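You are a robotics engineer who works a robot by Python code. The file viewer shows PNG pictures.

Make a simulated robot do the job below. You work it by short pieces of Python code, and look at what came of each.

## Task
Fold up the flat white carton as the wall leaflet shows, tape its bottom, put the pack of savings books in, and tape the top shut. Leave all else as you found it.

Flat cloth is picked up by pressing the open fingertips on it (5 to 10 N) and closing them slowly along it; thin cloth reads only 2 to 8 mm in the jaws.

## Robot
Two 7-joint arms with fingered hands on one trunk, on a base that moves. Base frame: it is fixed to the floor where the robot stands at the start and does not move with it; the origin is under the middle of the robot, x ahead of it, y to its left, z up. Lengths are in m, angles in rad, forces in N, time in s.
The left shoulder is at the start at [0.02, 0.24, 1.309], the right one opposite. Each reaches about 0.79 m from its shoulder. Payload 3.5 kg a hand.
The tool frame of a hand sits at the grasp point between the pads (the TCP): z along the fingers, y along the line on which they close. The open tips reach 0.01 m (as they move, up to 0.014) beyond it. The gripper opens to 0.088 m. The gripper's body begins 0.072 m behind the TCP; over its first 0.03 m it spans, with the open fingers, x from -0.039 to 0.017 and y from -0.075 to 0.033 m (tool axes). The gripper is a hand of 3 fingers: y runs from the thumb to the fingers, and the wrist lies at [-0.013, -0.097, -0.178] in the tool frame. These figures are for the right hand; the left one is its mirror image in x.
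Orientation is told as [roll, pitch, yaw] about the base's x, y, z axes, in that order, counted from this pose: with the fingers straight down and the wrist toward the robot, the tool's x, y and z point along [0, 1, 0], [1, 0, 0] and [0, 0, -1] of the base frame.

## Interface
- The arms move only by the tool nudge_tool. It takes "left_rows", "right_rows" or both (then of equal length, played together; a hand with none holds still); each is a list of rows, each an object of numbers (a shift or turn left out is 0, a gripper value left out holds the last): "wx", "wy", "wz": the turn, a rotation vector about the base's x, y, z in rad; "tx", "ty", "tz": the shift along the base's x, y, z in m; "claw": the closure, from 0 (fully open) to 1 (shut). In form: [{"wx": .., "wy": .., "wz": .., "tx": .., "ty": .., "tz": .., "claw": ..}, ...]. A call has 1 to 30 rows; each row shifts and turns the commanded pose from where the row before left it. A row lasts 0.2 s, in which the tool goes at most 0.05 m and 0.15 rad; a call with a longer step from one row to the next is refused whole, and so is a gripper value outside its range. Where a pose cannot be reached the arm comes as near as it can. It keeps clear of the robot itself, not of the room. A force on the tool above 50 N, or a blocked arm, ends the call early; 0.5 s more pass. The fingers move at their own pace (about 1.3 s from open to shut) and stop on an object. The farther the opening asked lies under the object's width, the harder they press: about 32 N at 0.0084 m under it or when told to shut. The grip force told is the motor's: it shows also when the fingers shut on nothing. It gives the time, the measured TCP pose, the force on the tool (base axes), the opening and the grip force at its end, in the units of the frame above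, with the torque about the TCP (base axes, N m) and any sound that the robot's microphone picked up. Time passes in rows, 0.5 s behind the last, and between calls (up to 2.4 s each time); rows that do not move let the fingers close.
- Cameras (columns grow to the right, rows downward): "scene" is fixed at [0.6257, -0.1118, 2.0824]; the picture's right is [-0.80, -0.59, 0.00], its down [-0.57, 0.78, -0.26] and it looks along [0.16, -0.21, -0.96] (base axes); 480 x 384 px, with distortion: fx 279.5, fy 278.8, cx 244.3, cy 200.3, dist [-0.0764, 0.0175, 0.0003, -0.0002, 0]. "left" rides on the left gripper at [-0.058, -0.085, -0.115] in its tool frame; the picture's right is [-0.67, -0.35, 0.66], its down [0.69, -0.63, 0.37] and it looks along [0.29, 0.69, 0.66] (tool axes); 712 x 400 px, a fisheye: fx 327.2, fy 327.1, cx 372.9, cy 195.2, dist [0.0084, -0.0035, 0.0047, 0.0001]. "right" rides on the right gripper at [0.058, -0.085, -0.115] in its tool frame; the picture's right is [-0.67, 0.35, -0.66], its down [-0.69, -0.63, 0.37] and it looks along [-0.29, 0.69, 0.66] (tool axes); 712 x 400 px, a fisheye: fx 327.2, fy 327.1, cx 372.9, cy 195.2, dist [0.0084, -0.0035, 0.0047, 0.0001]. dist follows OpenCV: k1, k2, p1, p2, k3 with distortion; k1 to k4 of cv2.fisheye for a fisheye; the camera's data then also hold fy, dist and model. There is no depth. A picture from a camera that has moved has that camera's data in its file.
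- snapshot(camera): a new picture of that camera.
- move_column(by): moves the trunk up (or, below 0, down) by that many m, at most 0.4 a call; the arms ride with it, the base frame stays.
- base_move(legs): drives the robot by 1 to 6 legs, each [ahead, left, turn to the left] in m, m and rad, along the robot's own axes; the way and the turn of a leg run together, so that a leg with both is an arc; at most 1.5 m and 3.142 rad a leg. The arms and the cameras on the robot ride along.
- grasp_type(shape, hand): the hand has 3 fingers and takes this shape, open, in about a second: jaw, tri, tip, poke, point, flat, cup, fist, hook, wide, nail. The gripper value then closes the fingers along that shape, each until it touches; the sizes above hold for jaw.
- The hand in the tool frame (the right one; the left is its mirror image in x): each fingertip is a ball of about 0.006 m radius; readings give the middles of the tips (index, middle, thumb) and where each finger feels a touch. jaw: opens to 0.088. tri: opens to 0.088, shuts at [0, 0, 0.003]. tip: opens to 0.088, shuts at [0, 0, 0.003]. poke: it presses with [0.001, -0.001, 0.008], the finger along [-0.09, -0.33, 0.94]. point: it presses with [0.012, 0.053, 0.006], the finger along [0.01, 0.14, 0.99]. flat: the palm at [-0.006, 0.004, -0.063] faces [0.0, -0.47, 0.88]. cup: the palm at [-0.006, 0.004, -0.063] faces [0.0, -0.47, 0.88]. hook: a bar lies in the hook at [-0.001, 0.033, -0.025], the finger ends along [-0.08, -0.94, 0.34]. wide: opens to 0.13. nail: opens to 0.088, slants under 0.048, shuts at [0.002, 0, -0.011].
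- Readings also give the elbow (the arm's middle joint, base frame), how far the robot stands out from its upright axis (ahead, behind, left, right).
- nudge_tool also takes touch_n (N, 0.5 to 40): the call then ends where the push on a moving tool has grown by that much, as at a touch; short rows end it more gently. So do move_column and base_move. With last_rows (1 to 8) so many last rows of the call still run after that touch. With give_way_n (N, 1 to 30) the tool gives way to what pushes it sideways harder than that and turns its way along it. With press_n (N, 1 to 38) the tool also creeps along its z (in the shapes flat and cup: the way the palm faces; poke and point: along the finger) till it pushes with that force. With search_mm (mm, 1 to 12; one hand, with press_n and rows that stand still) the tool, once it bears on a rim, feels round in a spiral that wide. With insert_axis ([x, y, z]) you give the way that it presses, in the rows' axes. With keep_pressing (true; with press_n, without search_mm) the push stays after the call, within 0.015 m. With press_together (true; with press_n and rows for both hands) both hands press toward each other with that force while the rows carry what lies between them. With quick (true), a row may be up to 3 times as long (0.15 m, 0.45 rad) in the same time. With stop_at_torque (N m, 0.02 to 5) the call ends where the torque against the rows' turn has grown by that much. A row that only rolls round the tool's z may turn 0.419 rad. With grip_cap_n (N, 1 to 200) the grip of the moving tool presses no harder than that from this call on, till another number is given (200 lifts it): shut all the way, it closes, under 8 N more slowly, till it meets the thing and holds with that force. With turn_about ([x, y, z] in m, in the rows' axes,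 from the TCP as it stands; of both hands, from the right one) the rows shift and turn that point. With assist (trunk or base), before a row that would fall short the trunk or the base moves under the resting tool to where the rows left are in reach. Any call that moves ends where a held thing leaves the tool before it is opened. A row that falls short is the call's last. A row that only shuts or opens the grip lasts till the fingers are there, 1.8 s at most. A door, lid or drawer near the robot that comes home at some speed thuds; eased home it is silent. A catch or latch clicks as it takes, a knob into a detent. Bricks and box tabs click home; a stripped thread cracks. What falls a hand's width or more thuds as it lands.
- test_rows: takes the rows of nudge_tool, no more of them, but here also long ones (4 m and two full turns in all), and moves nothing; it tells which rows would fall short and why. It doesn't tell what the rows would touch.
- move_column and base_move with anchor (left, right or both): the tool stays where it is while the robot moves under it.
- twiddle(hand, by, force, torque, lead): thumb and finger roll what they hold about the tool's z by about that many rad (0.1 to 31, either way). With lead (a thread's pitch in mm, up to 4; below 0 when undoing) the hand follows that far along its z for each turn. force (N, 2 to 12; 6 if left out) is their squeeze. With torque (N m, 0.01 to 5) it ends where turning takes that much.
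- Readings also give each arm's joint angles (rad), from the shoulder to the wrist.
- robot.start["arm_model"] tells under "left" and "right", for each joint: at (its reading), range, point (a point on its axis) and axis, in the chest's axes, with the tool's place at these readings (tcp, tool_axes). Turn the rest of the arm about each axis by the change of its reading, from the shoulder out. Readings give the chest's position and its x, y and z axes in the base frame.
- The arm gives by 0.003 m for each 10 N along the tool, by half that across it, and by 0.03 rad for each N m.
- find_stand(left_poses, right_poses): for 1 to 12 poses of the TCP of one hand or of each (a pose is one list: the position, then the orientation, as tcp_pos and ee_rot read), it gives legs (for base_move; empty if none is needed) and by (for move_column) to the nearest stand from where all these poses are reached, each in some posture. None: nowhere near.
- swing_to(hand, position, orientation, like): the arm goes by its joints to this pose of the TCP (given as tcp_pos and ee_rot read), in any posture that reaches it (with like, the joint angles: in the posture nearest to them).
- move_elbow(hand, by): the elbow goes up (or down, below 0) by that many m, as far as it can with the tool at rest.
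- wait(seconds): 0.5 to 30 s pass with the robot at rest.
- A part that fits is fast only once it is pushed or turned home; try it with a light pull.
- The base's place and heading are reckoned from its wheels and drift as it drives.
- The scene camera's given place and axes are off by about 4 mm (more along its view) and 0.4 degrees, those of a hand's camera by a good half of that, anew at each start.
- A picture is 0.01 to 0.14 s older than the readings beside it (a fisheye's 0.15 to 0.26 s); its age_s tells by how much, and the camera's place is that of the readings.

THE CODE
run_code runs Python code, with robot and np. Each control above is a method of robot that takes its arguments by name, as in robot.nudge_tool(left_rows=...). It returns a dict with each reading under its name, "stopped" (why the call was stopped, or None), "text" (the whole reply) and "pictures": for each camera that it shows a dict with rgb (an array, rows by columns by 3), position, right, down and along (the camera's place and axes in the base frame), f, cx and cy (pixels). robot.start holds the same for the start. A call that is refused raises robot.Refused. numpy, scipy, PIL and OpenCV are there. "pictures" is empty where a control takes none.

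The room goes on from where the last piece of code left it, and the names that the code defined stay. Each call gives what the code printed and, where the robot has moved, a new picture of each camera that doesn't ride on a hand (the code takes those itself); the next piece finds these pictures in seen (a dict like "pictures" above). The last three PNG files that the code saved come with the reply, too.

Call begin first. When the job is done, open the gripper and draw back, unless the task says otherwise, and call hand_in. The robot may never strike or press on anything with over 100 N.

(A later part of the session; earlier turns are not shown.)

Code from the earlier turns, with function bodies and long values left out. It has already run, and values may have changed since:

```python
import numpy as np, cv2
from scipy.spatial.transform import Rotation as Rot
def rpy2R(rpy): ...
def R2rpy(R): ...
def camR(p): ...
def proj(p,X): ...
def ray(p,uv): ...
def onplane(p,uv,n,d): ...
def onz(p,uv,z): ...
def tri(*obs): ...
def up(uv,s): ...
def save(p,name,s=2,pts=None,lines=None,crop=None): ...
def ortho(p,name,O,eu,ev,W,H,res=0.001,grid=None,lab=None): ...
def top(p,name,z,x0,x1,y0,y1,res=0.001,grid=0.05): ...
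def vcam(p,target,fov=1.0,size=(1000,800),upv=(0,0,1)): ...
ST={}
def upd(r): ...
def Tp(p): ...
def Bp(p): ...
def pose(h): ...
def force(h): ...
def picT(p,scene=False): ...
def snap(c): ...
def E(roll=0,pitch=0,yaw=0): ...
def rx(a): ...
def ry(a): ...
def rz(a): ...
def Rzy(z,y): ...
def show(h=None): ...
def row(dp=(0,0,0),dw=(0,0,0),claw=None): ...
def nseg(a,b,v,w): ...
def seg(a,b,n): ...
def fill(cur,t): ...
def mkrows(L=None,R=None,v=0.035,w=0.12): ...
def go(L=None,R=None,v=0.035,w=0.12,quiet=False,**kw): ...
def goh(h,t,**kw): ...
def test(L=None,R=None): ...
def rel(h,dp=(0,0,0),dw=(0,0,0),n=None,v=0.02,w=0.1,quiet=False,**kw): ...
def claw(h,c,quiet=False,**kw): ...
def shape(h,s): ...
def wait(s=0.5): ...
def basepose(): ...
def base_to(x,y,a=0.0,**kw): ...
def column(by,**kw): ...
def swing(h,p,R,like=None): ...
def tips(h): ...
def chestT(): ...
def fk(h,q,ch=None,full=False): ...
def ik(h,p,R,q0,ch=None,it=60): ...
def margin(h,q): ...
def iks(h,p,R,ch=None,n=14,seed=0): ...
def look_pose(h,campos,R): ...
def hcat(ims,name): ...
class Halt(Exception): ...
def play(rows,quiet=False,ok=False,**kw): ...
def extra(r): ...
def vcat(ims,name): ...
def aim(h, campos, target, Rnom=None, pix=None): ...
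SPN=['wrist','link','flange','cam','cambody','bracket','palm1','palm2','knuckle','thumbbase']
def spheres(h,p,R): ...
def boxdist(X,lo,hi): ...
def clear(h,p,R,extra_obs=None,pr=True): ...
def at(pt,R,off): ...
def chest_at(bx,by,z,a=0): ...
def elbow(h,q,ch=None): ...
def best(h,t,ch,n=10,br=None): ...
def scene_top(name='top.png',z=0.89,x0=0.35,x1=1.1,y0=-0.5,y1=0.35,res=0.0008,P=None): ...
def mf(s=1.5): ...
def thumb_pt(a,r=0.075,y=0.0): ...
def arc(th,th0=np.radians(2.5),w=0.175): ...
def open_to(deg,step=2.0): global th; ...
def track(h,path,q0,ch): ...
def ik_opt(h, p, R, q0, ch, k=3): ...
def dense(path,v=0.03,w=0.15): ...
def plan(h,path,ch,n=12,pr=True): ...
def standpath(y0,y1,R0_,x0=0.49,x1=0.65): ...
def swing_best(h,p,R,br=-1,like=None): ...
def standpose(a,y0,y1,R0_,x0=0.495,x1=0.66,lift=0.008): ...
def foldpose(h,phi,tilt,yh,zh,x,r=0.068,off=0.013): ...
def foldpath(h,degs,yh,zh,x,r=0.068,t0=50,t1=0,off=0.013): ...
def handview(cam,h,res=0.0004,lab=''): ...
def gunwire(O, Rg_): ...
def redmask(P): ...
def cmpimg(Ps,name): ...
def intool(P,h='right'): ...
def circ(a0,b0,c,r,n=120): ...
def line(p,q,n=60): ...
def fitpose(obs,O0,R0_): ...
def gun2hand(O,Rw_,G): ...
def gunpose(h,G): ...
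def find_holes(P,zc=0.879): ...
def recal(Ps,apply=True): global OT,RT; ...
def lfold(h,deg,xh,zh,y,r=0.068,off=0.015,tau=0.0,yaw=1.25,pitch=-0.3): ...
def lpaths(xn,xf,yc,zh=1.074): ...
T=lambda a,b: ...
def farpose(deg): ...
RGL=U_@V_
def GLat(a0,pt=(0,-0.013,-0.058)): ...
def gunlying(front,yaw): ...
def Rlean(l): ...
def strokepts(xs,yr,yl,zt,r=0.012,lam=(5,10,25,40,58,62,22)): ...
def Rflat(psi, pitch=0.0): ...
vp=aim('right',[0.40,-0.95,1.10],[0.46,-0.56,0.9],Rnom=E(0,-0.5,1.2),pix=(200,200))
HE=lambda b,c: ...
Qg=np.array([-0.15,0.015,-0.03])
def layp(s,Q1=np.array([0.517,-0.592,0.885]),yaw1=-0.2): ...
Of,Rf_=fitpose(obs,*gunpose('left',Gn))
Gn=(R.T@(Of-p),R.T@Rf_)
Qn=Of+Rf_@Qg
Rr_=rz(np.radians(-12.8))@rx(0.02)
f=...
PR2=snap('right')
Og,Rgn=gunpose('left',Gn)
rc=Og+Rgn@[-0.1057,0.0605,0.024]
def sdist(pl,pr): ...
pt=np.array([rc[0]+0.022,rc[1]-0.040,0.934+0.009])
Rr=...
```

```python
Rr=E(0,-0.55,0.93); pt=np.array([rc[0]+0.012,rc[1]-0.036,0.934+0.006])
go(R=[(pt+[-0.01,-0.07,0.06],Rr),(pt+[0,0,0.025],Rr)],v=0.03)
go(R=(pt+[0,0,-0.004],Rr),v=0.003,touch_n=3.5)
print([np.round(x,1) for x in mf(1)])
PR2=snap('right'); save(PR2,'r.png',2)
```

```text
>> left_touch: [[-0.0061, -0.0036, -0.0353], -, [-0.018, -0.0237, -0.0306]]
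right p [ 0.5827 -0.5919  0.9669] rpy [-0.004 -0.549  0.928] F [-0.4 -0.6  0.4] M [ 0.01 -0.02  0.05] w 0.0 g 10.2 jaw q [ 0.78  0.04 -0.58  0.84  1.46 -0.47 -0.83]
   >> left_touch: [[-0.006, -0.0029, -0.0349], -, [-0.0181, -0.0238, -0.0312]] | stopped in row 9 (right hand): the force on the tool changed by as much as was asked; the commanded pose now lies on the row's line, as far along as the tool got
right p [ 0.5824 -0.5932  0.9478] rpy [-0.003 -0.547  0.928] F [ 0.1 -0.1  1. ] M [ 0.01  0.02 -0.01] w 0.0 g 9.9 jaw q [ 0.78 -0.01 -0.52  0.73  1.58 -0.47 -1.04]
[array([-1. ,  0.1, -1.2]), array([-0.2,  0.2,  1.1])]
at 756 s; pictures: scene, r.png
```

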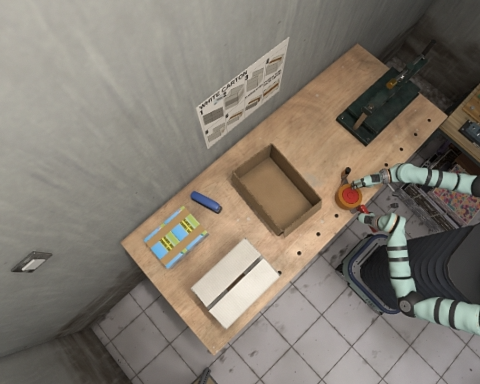

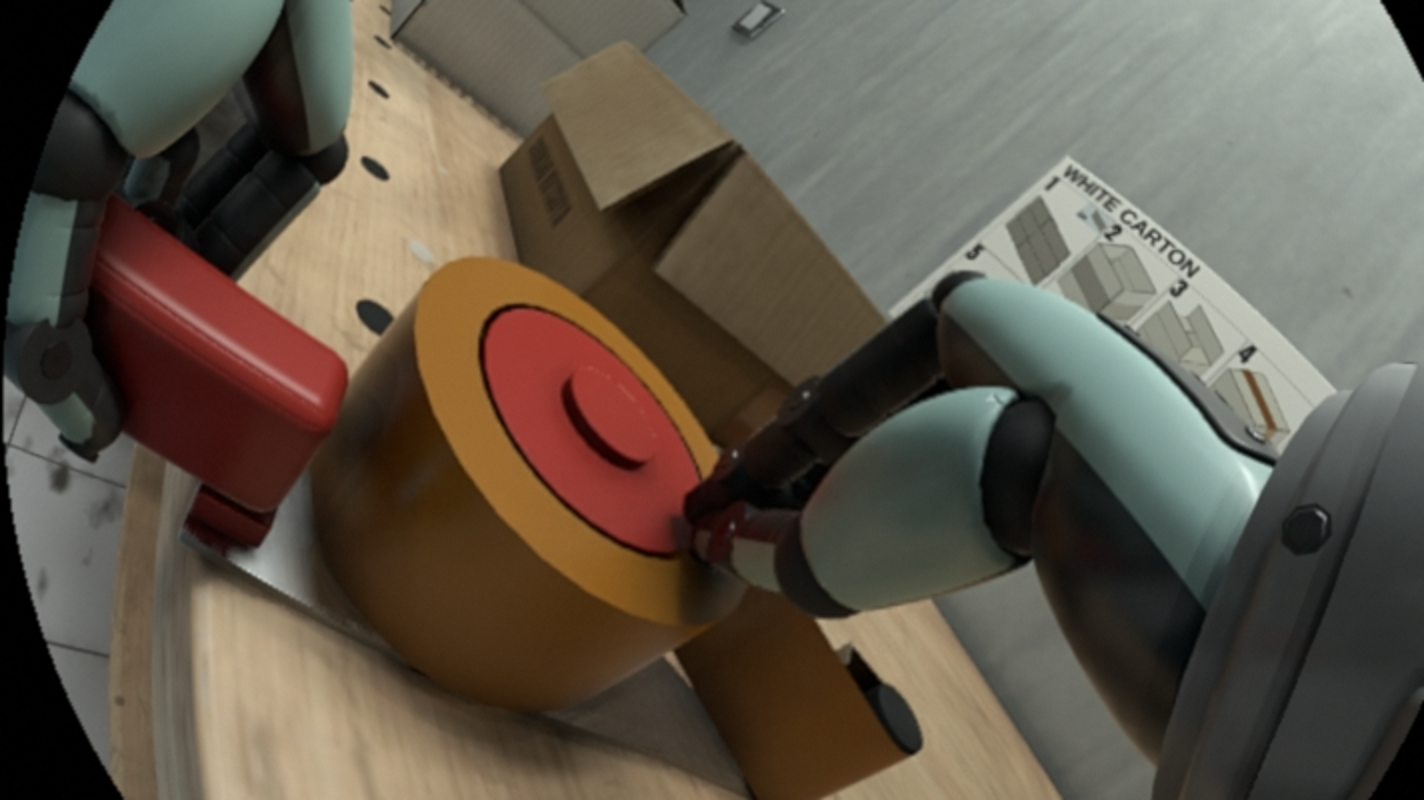

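```python
rel('right',(0,0,-0.003),v=0.002,quiet=True); print([np.round(x,1) for x in mf(0.8)])
shape('left','jaw'); print([np.round(x,1) for x in mf(1)]); show(); print(ST['left_fingertips'],ST['left_touch'])
PL2=snap('left'); PR2=snap('right'); save(PL2,'l.png',2); save(PR2,'r.png',2)
```

```text
[array([ 0.2,  0.3, -2.4]), array([-0.6, -0.2,  5.6])]
   >> left_touch: [[-0.0027, -0.0109, -0.0166], -, [-0.0006, -0.0414, -0.0041]] | right_touch: [-, [-0.0122, -0.0002, 0.007], -]
[array([-10.2,   8.5,  39.5]), array([ 0.2,  1. , 12.4])]
left p [ 0.4463 -0.5494  0.9013] rpy [-0.245  0.3    0.551] F [-10.9   9.   39. ] M [-0.26  0.   -0.07] w 0.0675 g 0.0 jaw q [ 0.39  0.38 -0.59  1.62  0.78 -1.68  1.86]
right p [ 0.5768 -0.593   0.9514] rpy [-0.001 -0.559  0.928] F [-0.5  1.3 12.2] M [ 0.01 -0.12 -0.03] w 0.0 g 10.0 jaw q [ 0.79 -0.02 -0.49  0.7   1.63 -0.48 -1.1 ]
[[-0.0051, -0.0117, -0.0214], [0.0089, 0.0499, 0.0029], [-0.001, -0.0497, 0.0005]] [[-0.004, -0.0111, -0.0162], None, [0.0031, -0.0449, -0.0033]]
at 760 s; pictures: scene, l.png, r.png
```

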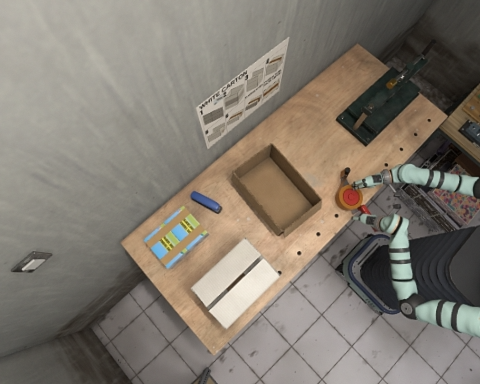

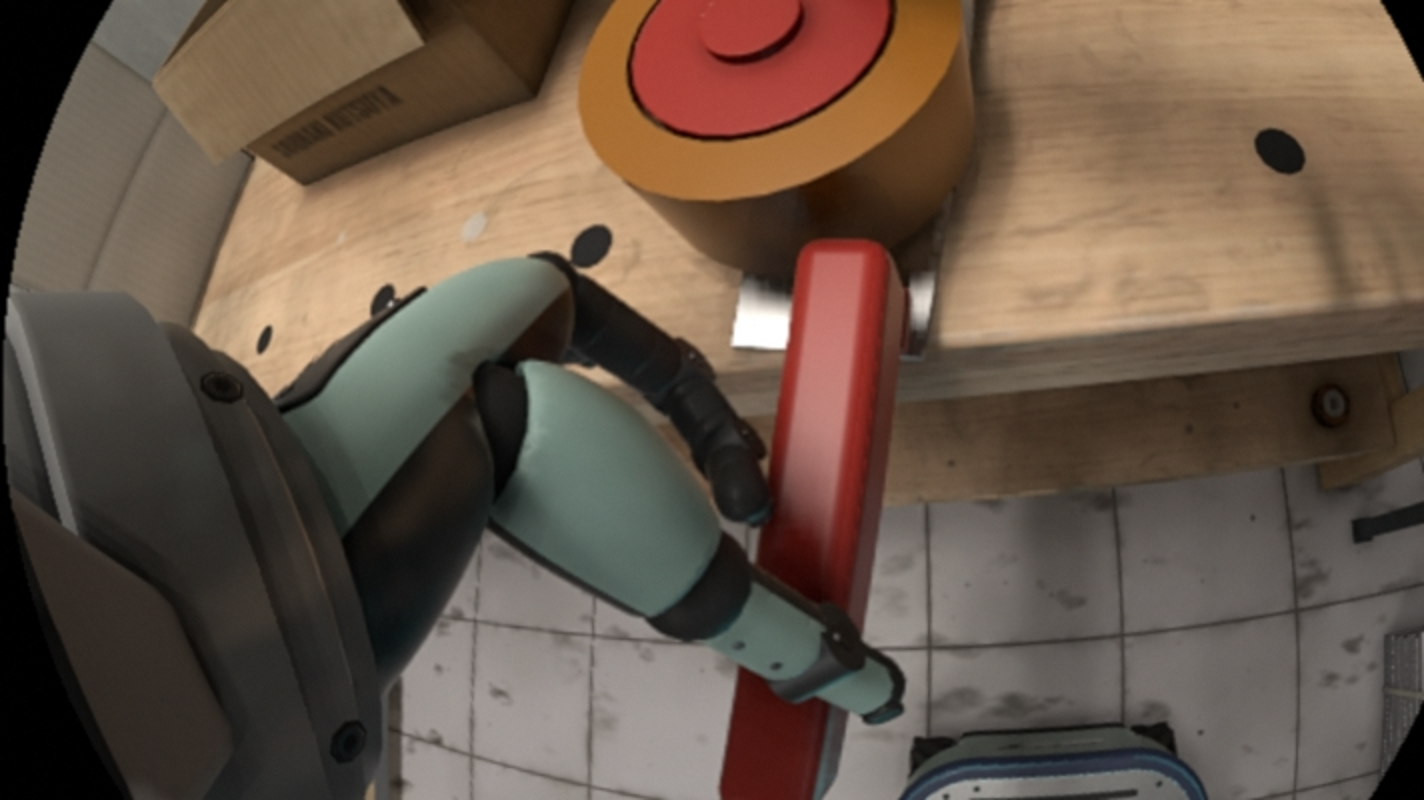

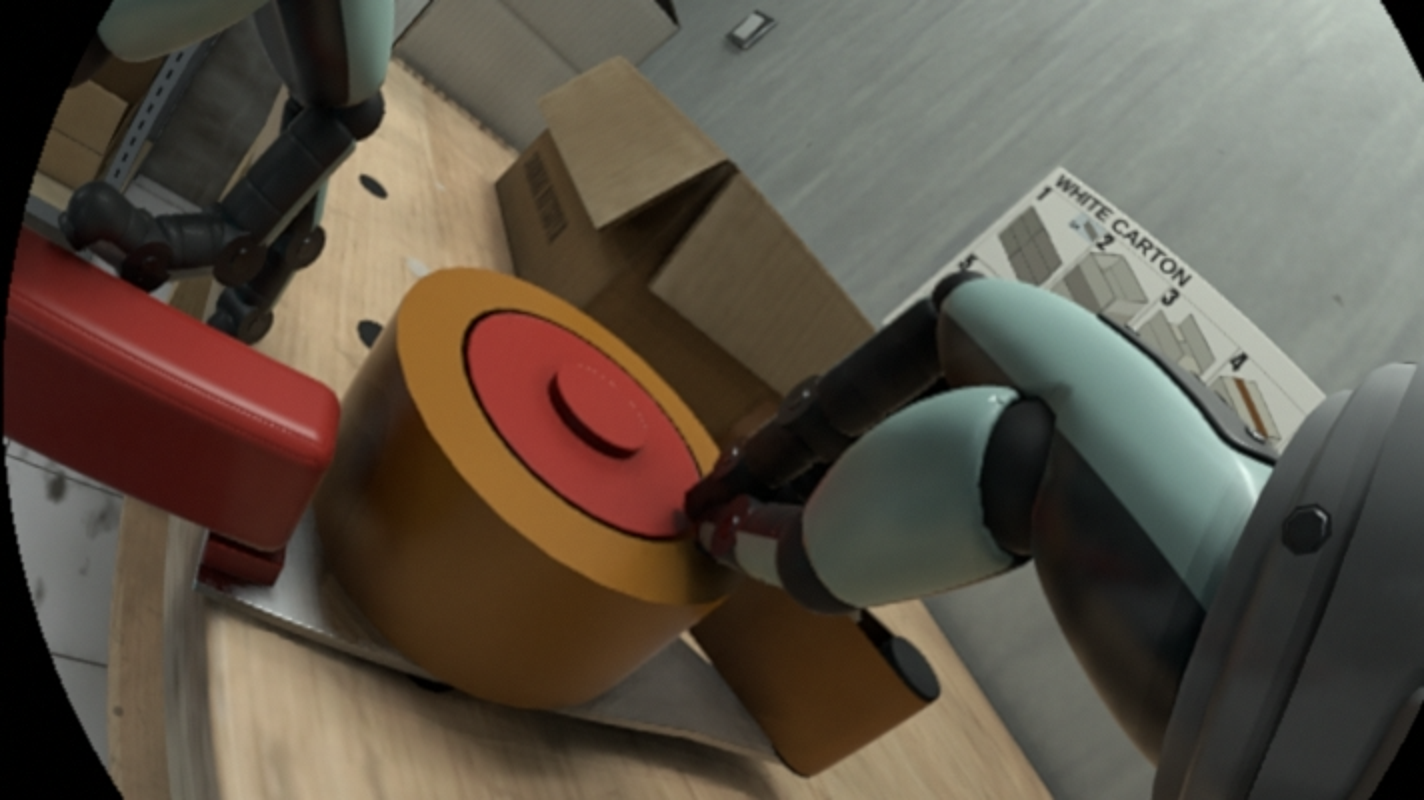

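```python
for k in range(5):
    rel('left',(0,-0.001,0.008),v=0.004,quiet=True,ok=True); f=mf(0.5); print(np.round(f[0],1),np.round(f[1],1),np.round(pose('left')[0],3),ST['left_fingertips'][0],ST['left_touch'])
    if np.linalg.norm(f[0])<1.5 and k>2: break
PL2=snap('left'); PR2=snap('right'); save(PL2,'l.png',2); save(PR2,'r.png',2)
```

```text
[-10.5   6.4  38.3] [ 1.1  0.8 10.8] [ 0.446 -0.55   0.91 ] [-0.0048, -0.0052, -0.0165] [[-0.0041, -0.0041, -0.011], None, None]
[-0.4  0.7 10.6] [0.3 0.5 6.9] [ 0.45  -0.554  0.907] [-0.0053, 0.0513, 0.0022] [None, None, [0.0005, -0.0551, 0.0017]]
[-4.7 -1.3  9.9] [ 0.6 -0.5  4.2] [ 0.448 -0.556  0.914] [-0.0045, 0.0502, 0.0018] [None, None, [0.0021, -0.0464, 0.0049]]
[-0.2  0.   2.7] [-0.   0.1  0.3] [ 0.45  -0.555  0.919] [-0.0045, 0.0502, 0.0018] [None, None, [0.0009, -0.0446, 0.0064]]
[ 0.2  0.  -0.3] [ 0.1 -0.1  1. ] [ 0.449 -0.557  0.926] [-0.0045, 0.0502, 0.0018] [None, None, [0.0009, -0.0446, 0.0064]]
at 771 s; pictures: scene, l.png, r.png
```

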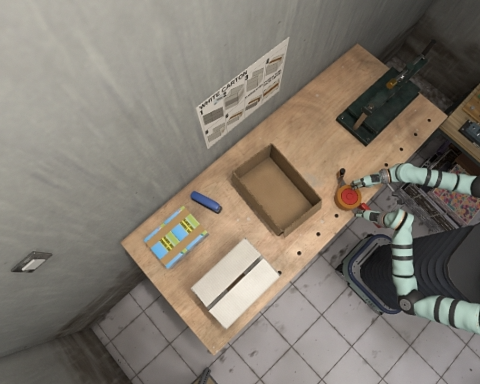

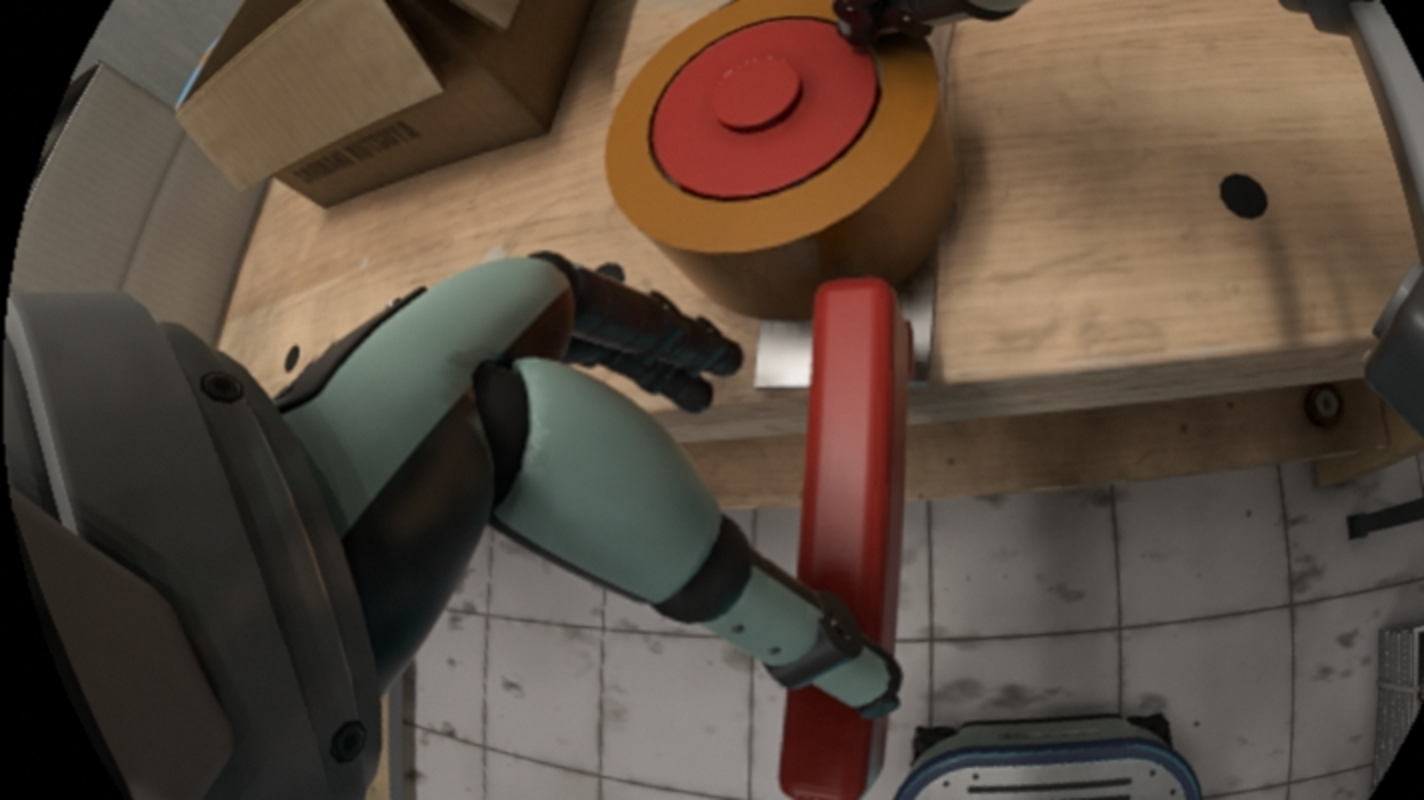

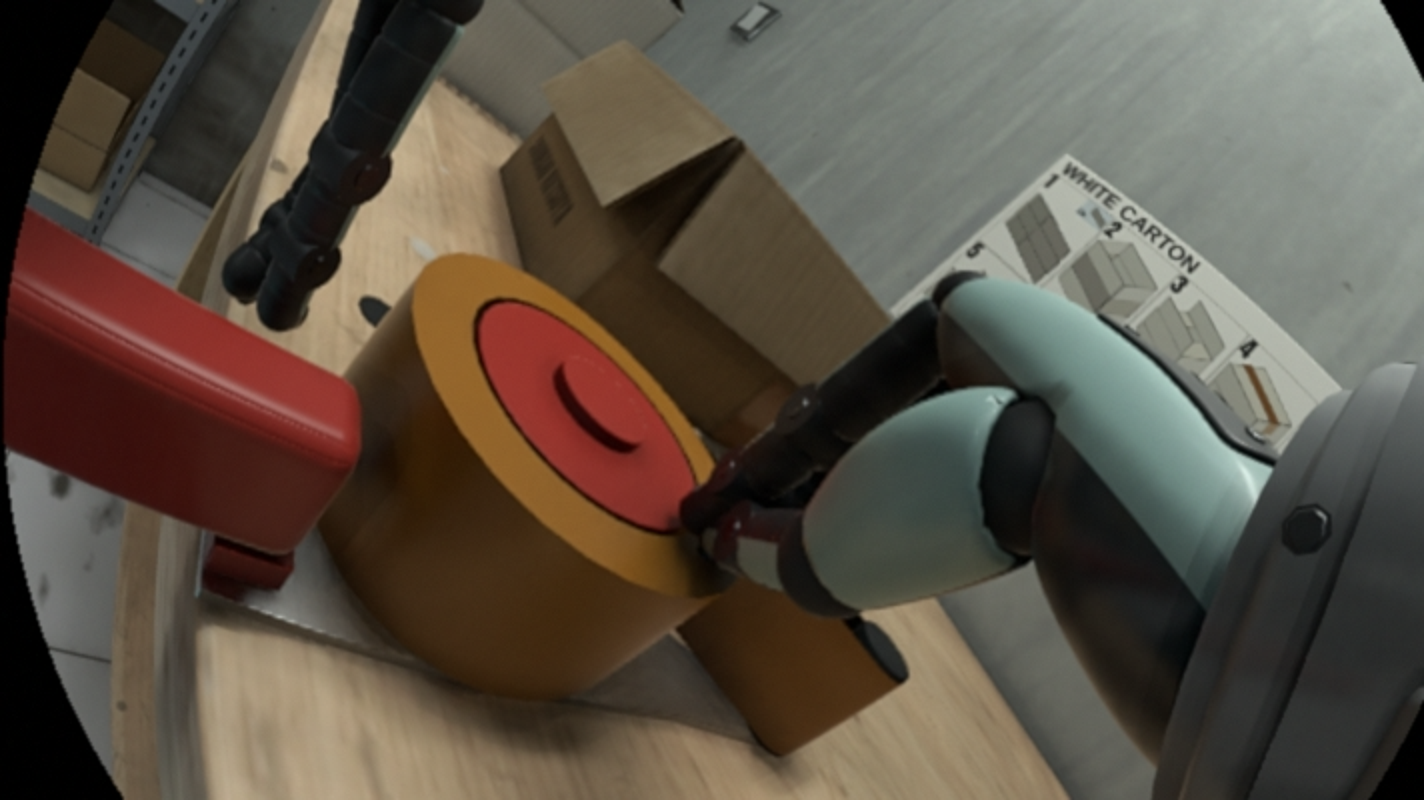

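```python
rel('left',(0,0,0.03),v=0.008,quiet=True)
go(L=(pose('left')[0]+[-0.01,0.0,0.06],pose('left')[1]),R=(pose('right')[0]+[0,-0.005,0.04],pose('right')[1]),v=0.02,quiet=True)
go(R=vp,v=0.035)
PL=snap('left'); PR=snap('right')
top(PL,'t.png',0.925,0.33,0.73,-0.75,-0.42,0.0005,0.02)
O_,R_=gunlying([0.495,-0.572,0.910],-0.12)
save(PL,'l.png',2,lines=gunwire(O_,R_)); save(PR,'r.png',2,lines=gunwire(O_,R_))
```

```text
right p [ 0.4925 -0.8335  1.0562] rpy [ 0.081 -0.657  1.242] F [ 0.3  1.6 -0.4] M [0.02 0.   0.  ] w 0.0 g 9.9 jaw q [ 0.47  0.64 -0.32  1.41  2.29 -1.26 -0.87]
at 775 s; pictures: scene, t.png, l.png, r.png
```

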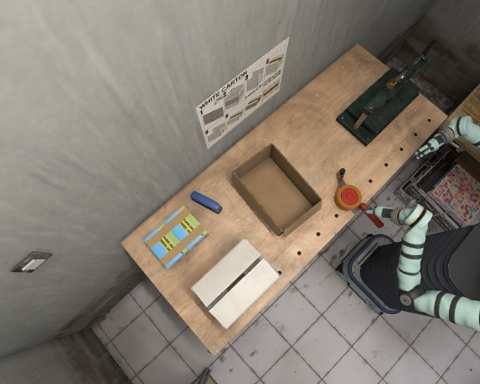

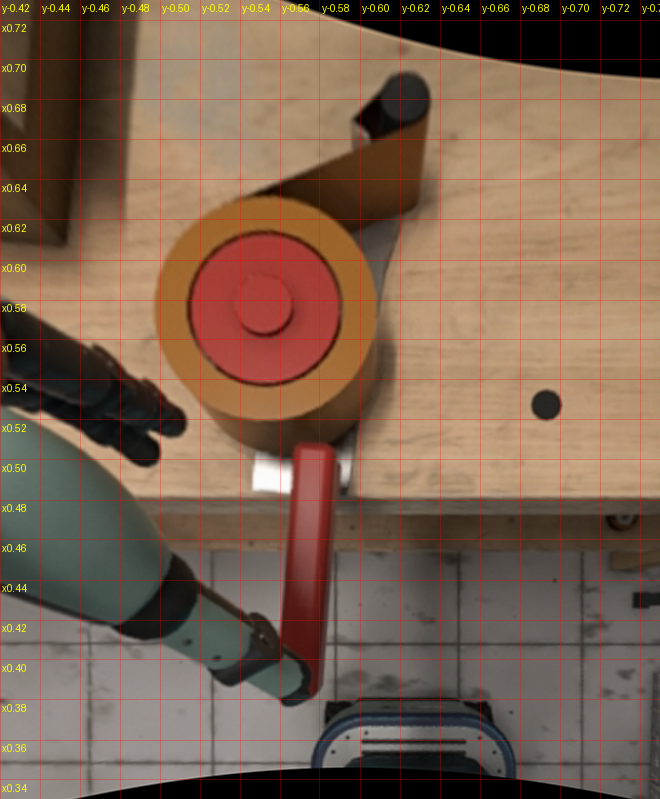

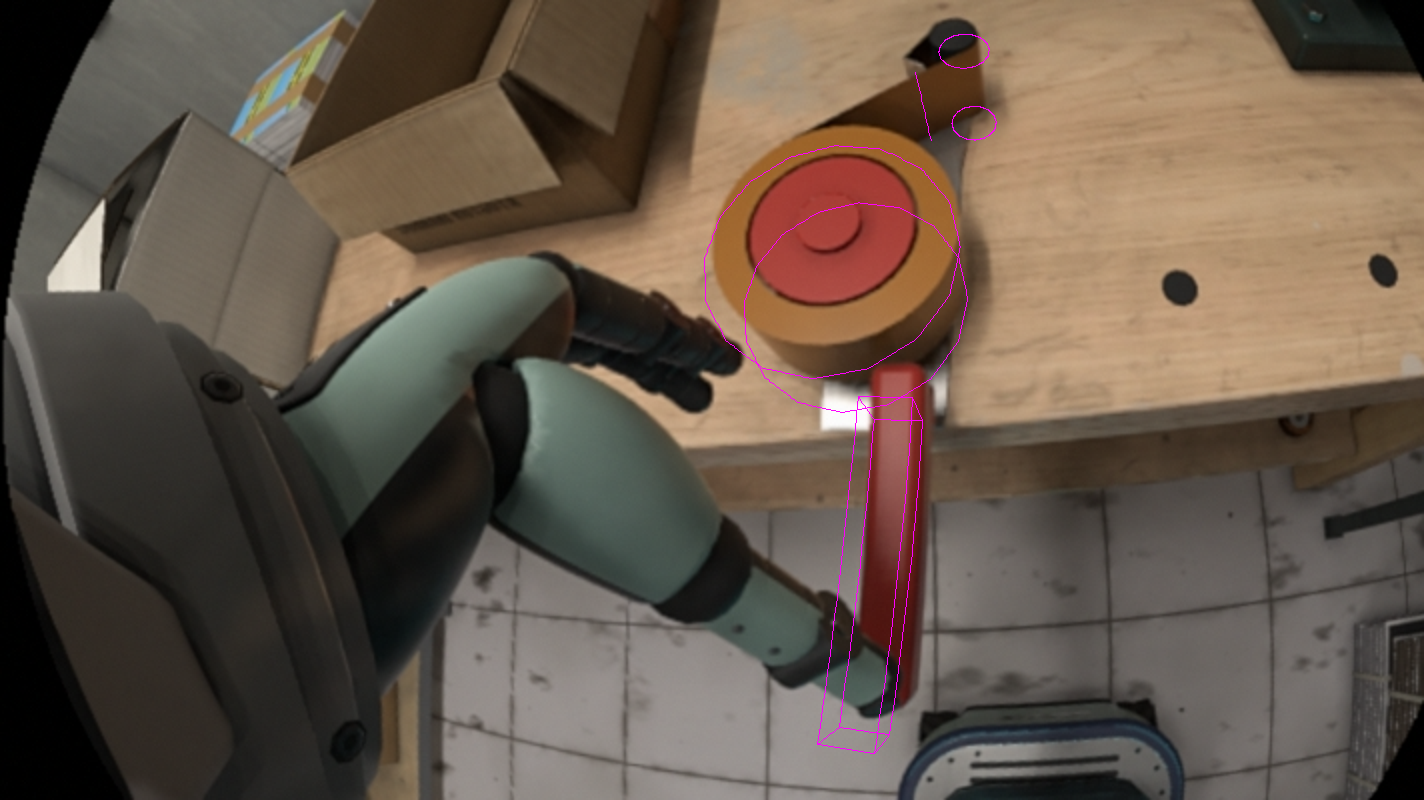

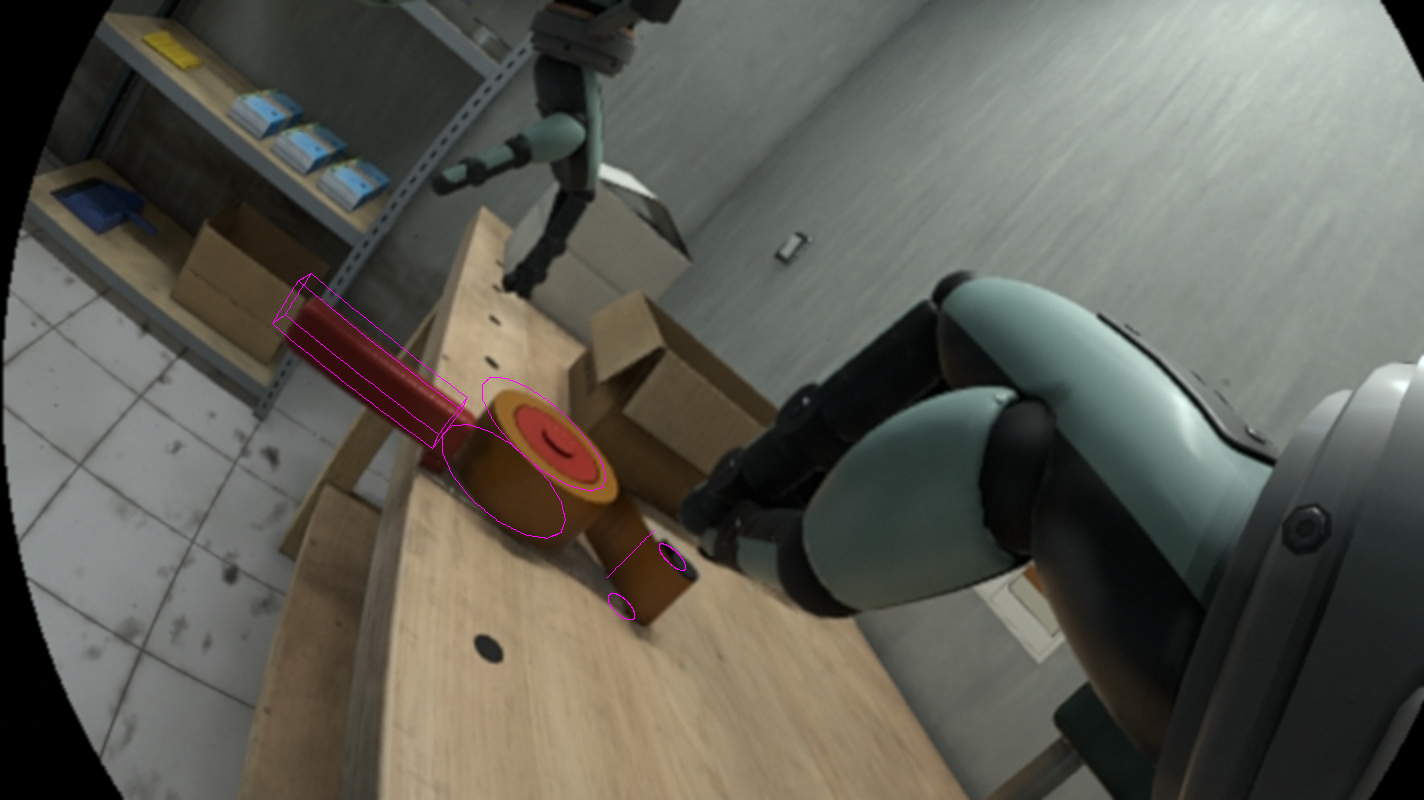

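```python
O_,R_=gunlying([0.508,-0.576,0.909],-0.063)
RP=np.array([[-1,0,0],[0,1,0],[0,0,-1.]]).T
dv=Rot.from_matrix(RGL@RP.T).as_rotvec(); print(np.degrees(dv))
def Gcage(s,a0=-0.243,pt=(0,0.002,-0.040),sv=None):
    Rr=Rot.from_rotvec(dv*(s if sv is None else np.array(sv))).as_matrix()@RP
    return (np.array(pt)-Rr@[a0,0.0335,0],Rr)
pk=gun2hand(O_,R_,Gcage(0.22)); pre=(pk[0]-pk[1][:,2]*0.085,pk[1]); print(np.round(pk[0],3),R2rpy(pk[1]))
for t in([-0.005,0.049,0.002],[0,-0.05,0]): print(np.round(pk[0]+pk[1]@t,3))
ch=chest_at(0,-0.68,1.33)
plan('left',[pre,pk,gun2hand(O_,R_,Gcage(1))],ch,n=8)
test(L=[pre,pk])
```

```text
[ 23.5184   5.0201 -40.6504]
[ 0.431 -0.57   0.869] [-0.0122 -0.0914  1.3522]
[ 0.447 -0.523  0.872]
[ 0.42  -0.618  0.864]
left 0.18 [ 1.56  0.24 -2.05  1.4  -2.28  1.82 -0.82] -> [ 1.41 -0.01 -2.39  1.26 -2.64  1.76 -0.91] elb [ 0.33 -0.48  1.32] [ 0.3  -0.53  1.25]
left 0.1 [ 1.03  0.31 -1.33  1.41  2.63  2.76 -1.75] -> [ 0.48  0.13 -1.02  1.27  1.85  2.16 -2.1 ] elb [ 0.29 -0.42  1.19] [ 0.17 -0.44  1.07]
left 0.09 [ 0.41 -0.31 -0.3   1.38  0.05 -2.48  2.56] -> [ 0.36  0.03 -0.83  1.26 -0.09 -2.01  2.33] elb [ 0.14 -0.55  1.08] [ 0.14 -0.46  1.05]
TEST 4 every row is in reach
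left fingertips at the last pose, as now bent (base frame): [[0.332, -0.608, 0.872], [0.32, -0.602, 0.87], [0.285, -0.696, 0.863]]
at 775 s; pictures: scene
```

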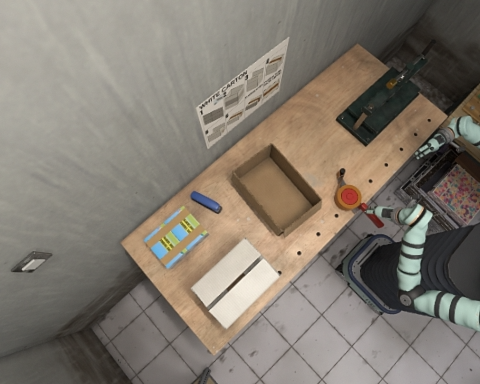

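```python
go(L=pre,v=0.02,w=0.08)
PL=snap('left'); save(PL,'l0.png',2,lines=gunwire(O_,R_))
go(L=(pk[0]-pk[1][:,2]*0.012,pk[1]),v=0.008,touch_n=3.0)
go(L=pk,v=0.003,touch_n=3.0); print(pose('left')[0]-pk[0], np.round(mf(1)[0],1), ST.get('left_touch'))
PL=snap('left'); save(PL,'l1.png',2,lines=gunwire(O_,R_))
```

```text
left p [ 0.4257 -0.5742  0.9542] rpy [-0.015 -0.097  1.349] F [-0.7 -0.4 -0.2] M [-0.01 -0.   -0.01] w 0.0846 g 0.0 jaw q [ 0.45 -0.14 -0.49  1.43  0.62 -2.85  3.  ]
left p [ 0.4315 -0.57    0.8816] rpy [-0.009 -0.095  1.357] F [ 0.7 -1.  -0.3] M [-0.01  0.05  0.  ] w 0.0846 g 0.0 jaw q [ 0.53 -0.02 -0.69  1.18  0.65 -2.5   3.01]
left p [ 0.4318 -0.5702  0.8658] rpy [-0.015 -0.09   1.349] F [-0.4 -0.3  0.7] M [ 0.01 -0.03  0.01] w 0.0846 g 0.0 jaw q [ 0.53 -0.02 -0.71  1.14  0.6  -2.42  2.97]
[ 0.0005 -0.0006 -0.0032] [-0.3  0.1 -0.1] [None, None, [0.0009, -0.0446, 0.0064]]
at 784 s; pictures: scene, l0.png, l1.png
```

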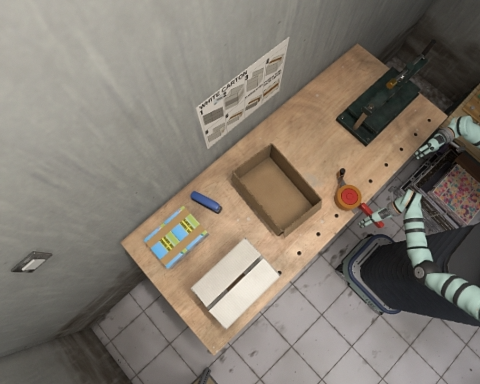

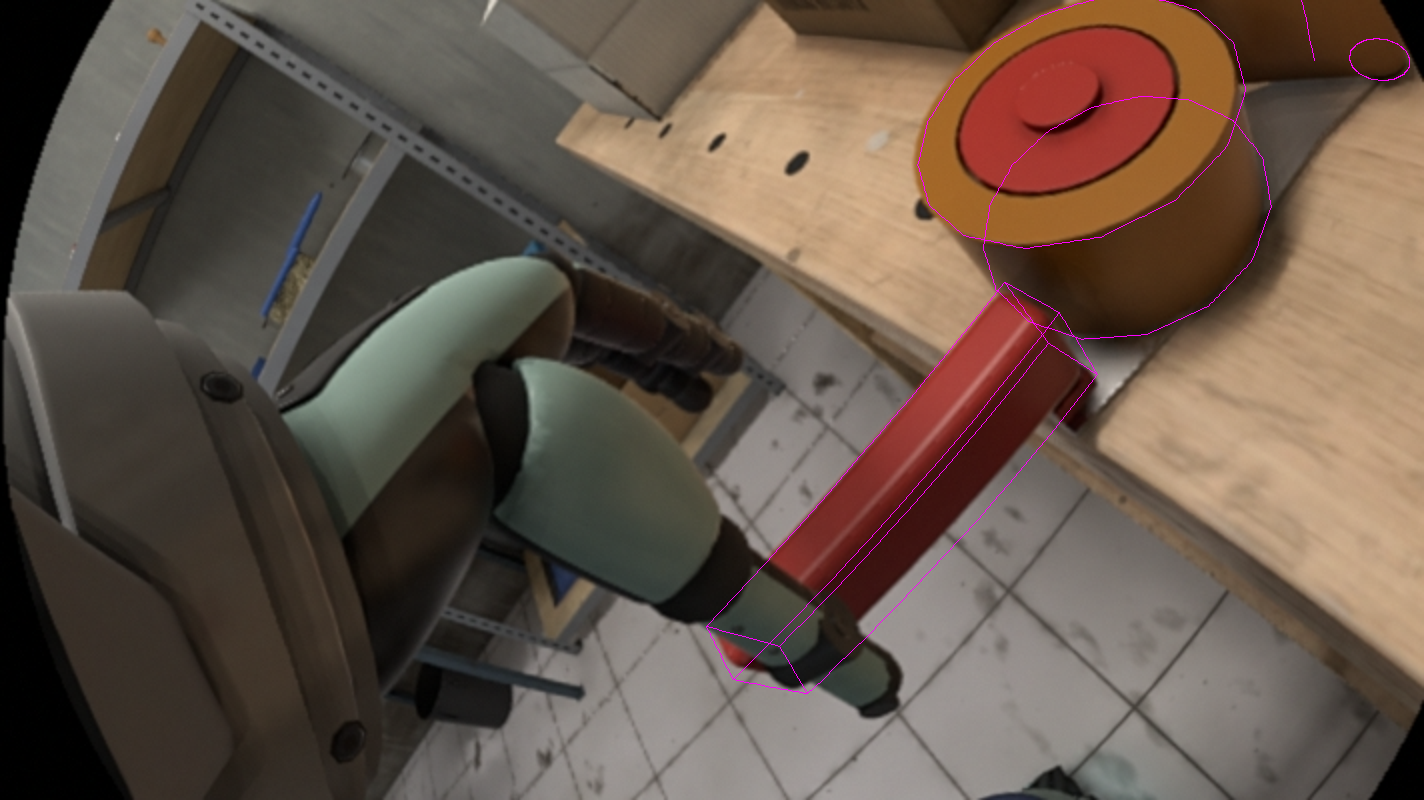

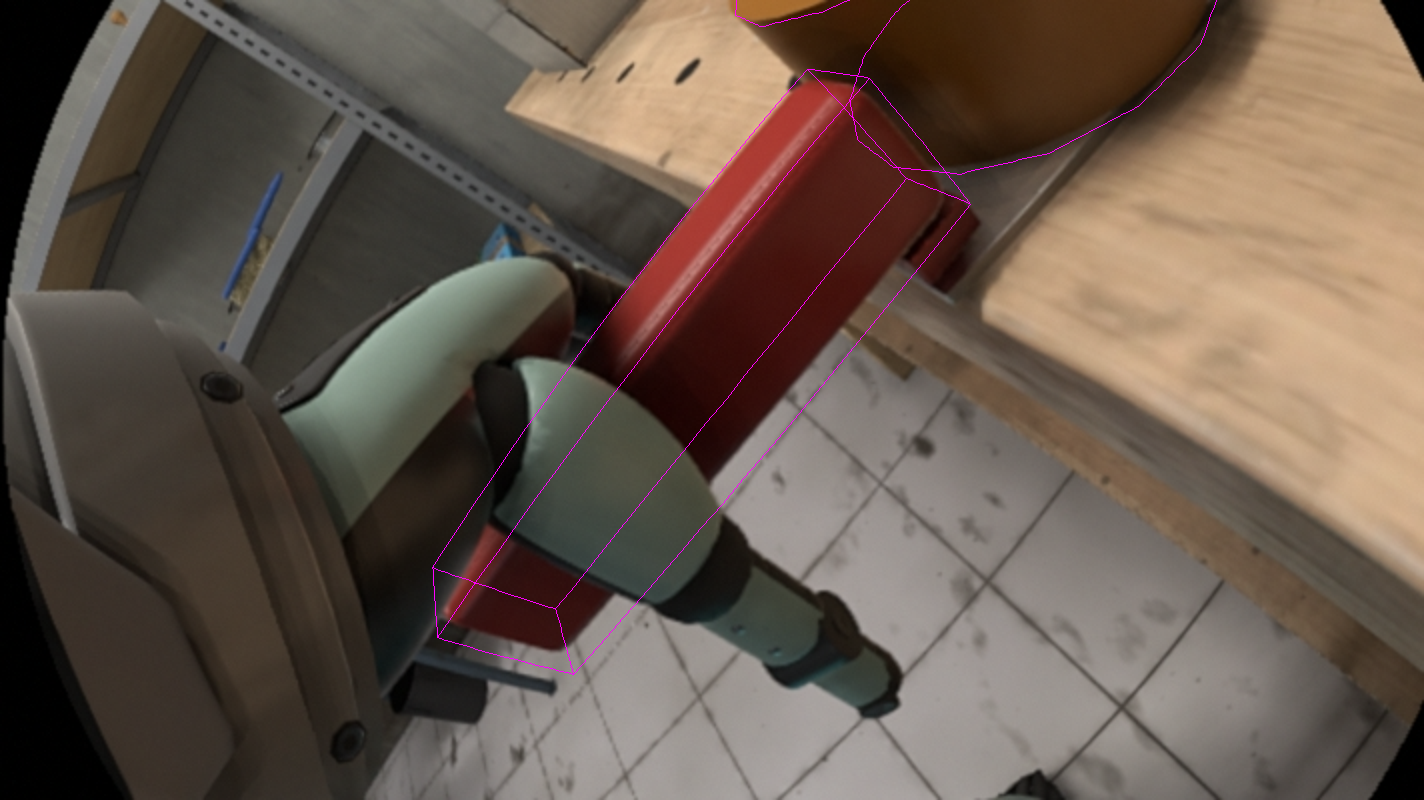

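```python
ST['left_touch']=None
claw('left',1.0,grip_cap_n=200); ST['left_touch']=None; f=mf(1); print(np.round(f[0],1),ST['left_fingertips'],ST['left_touch'],ST['left_width'],ST['left_grip_force'])
PL=snap('left'); save(PL,'l1.png',2,lines=gunwire(O_,R_))
```

```text
>> left_mean force: [-0.1, 0.22, 0.05] | left_touch: [[-0.0082, 0.0113, -0.0253], -, [0.0004, -0.0134, -0.0282]] | right_mean force: [0.04, 0.02, 0.07]
left p [ 0.4319 -0.5699  0.8655] rpy [-0.015 -0.09   1.351] F [-0.5  0.3  0. ] M [ 0.   -0.01  0.08] w 0.0022 g 31.9 jaw q [ 0.53 -0.02 -0.71  1.14  0.6  -2.42  2.97]
[-0.3  0.9 -0. ] [[-0.005, 0.0004, 0.0028], [0.0108, -0.002, -0.0009], [0.0015, -0.0007, -0.0011]] [[-0.0073, 0.0109, -0.0268], None, [-0.0002, -0.0119, -0.0303]] 0.0 31.6
at 789 s; pictures: scene, l1.png
```

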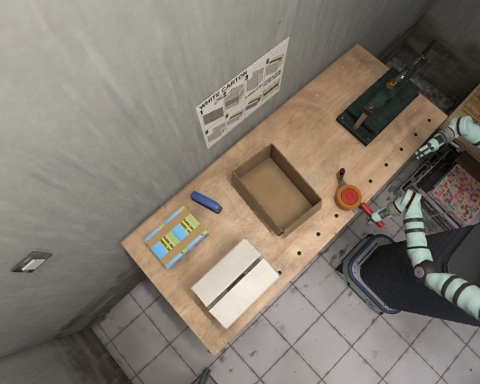

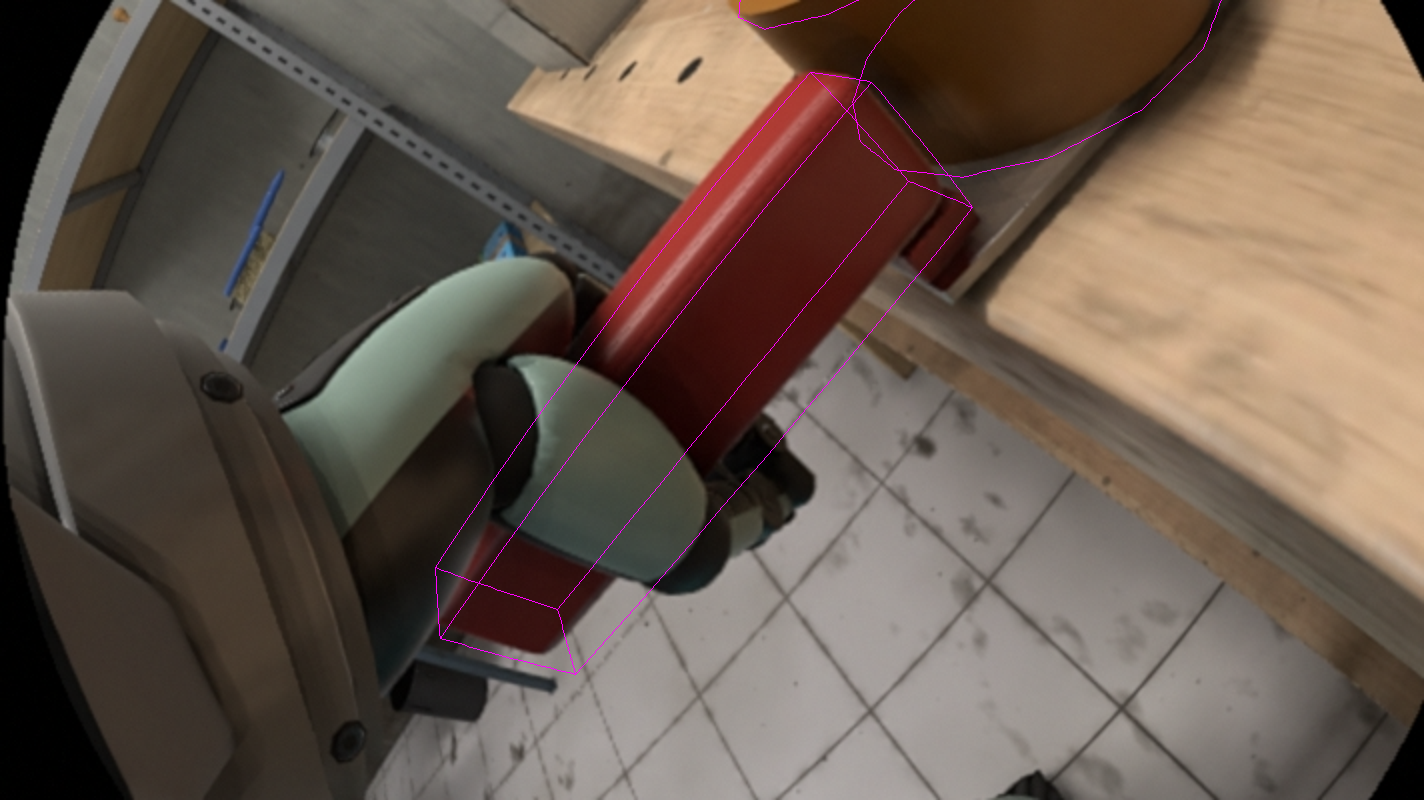

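```python
p,R=pose('left'); piv=p+R@[0,0,-0.043]
def about(p,R,piv,Rr): return (piv+Rr@(p-piv),Rr@R)
for a in(0.2,0.4,0.55):
    go(L=about(p,R,piv,rz(-a)),v=0.005,w=0.03,quiet=True); ST['left_touch']=None; f=mf(0.5); print(a,np.round(f[0],1),ST['left_moment'],ST['left_fingertips'],ST['left_touch'])
PL=snap('left'); PR=snap('right'); Gc=Gcage(0.22,pt=(0,0.002,-0.043))
save(PL,'l.png',2,lines=gunwire(*gunpose('left',Gc))); save(PR,'r.png',2,lines=gunwire(*gunpose('left',Gc)))
```

```text
0.2 [ 0.2  0.8 -0.4] [0.04, 0.0, 0.14] [[-0.0057, 0.0009, 0.0031], [0.0087, -0.0026, -0.0003], [-0.0002, -0.0012, -0.0007]] [[-0.0077, 0.0103, -0.0267], None, [0.0003, -0.0133, -0.0307]]
0.4 [-0.4  0.8 -0.1] [-0.03, -0.03, 0.17] [[-0.0045, -0.0008, 0.0021], [0.0084, -0.0029, 0.0008], [0.0011, -0.0027, -0.0014]] [[-0.0083, 0.0101, -0.0275], None, [0.0004, -0.0139, -0.0305]]
0.55 [1.4 0.4 0.5] [-0.02, 0.0, 0.13] [[-0.0045, -0.0008, 0.0021], [0.0084, -0.0029, 0.0008], [0.0006, -0.0019, -0.0001]] [[-0.0067, 0.0089, -0.0281], None, [-0.0004, -0.0145, -0.0307]]
at 795 s; pictures: scene, l.png, r.png
```

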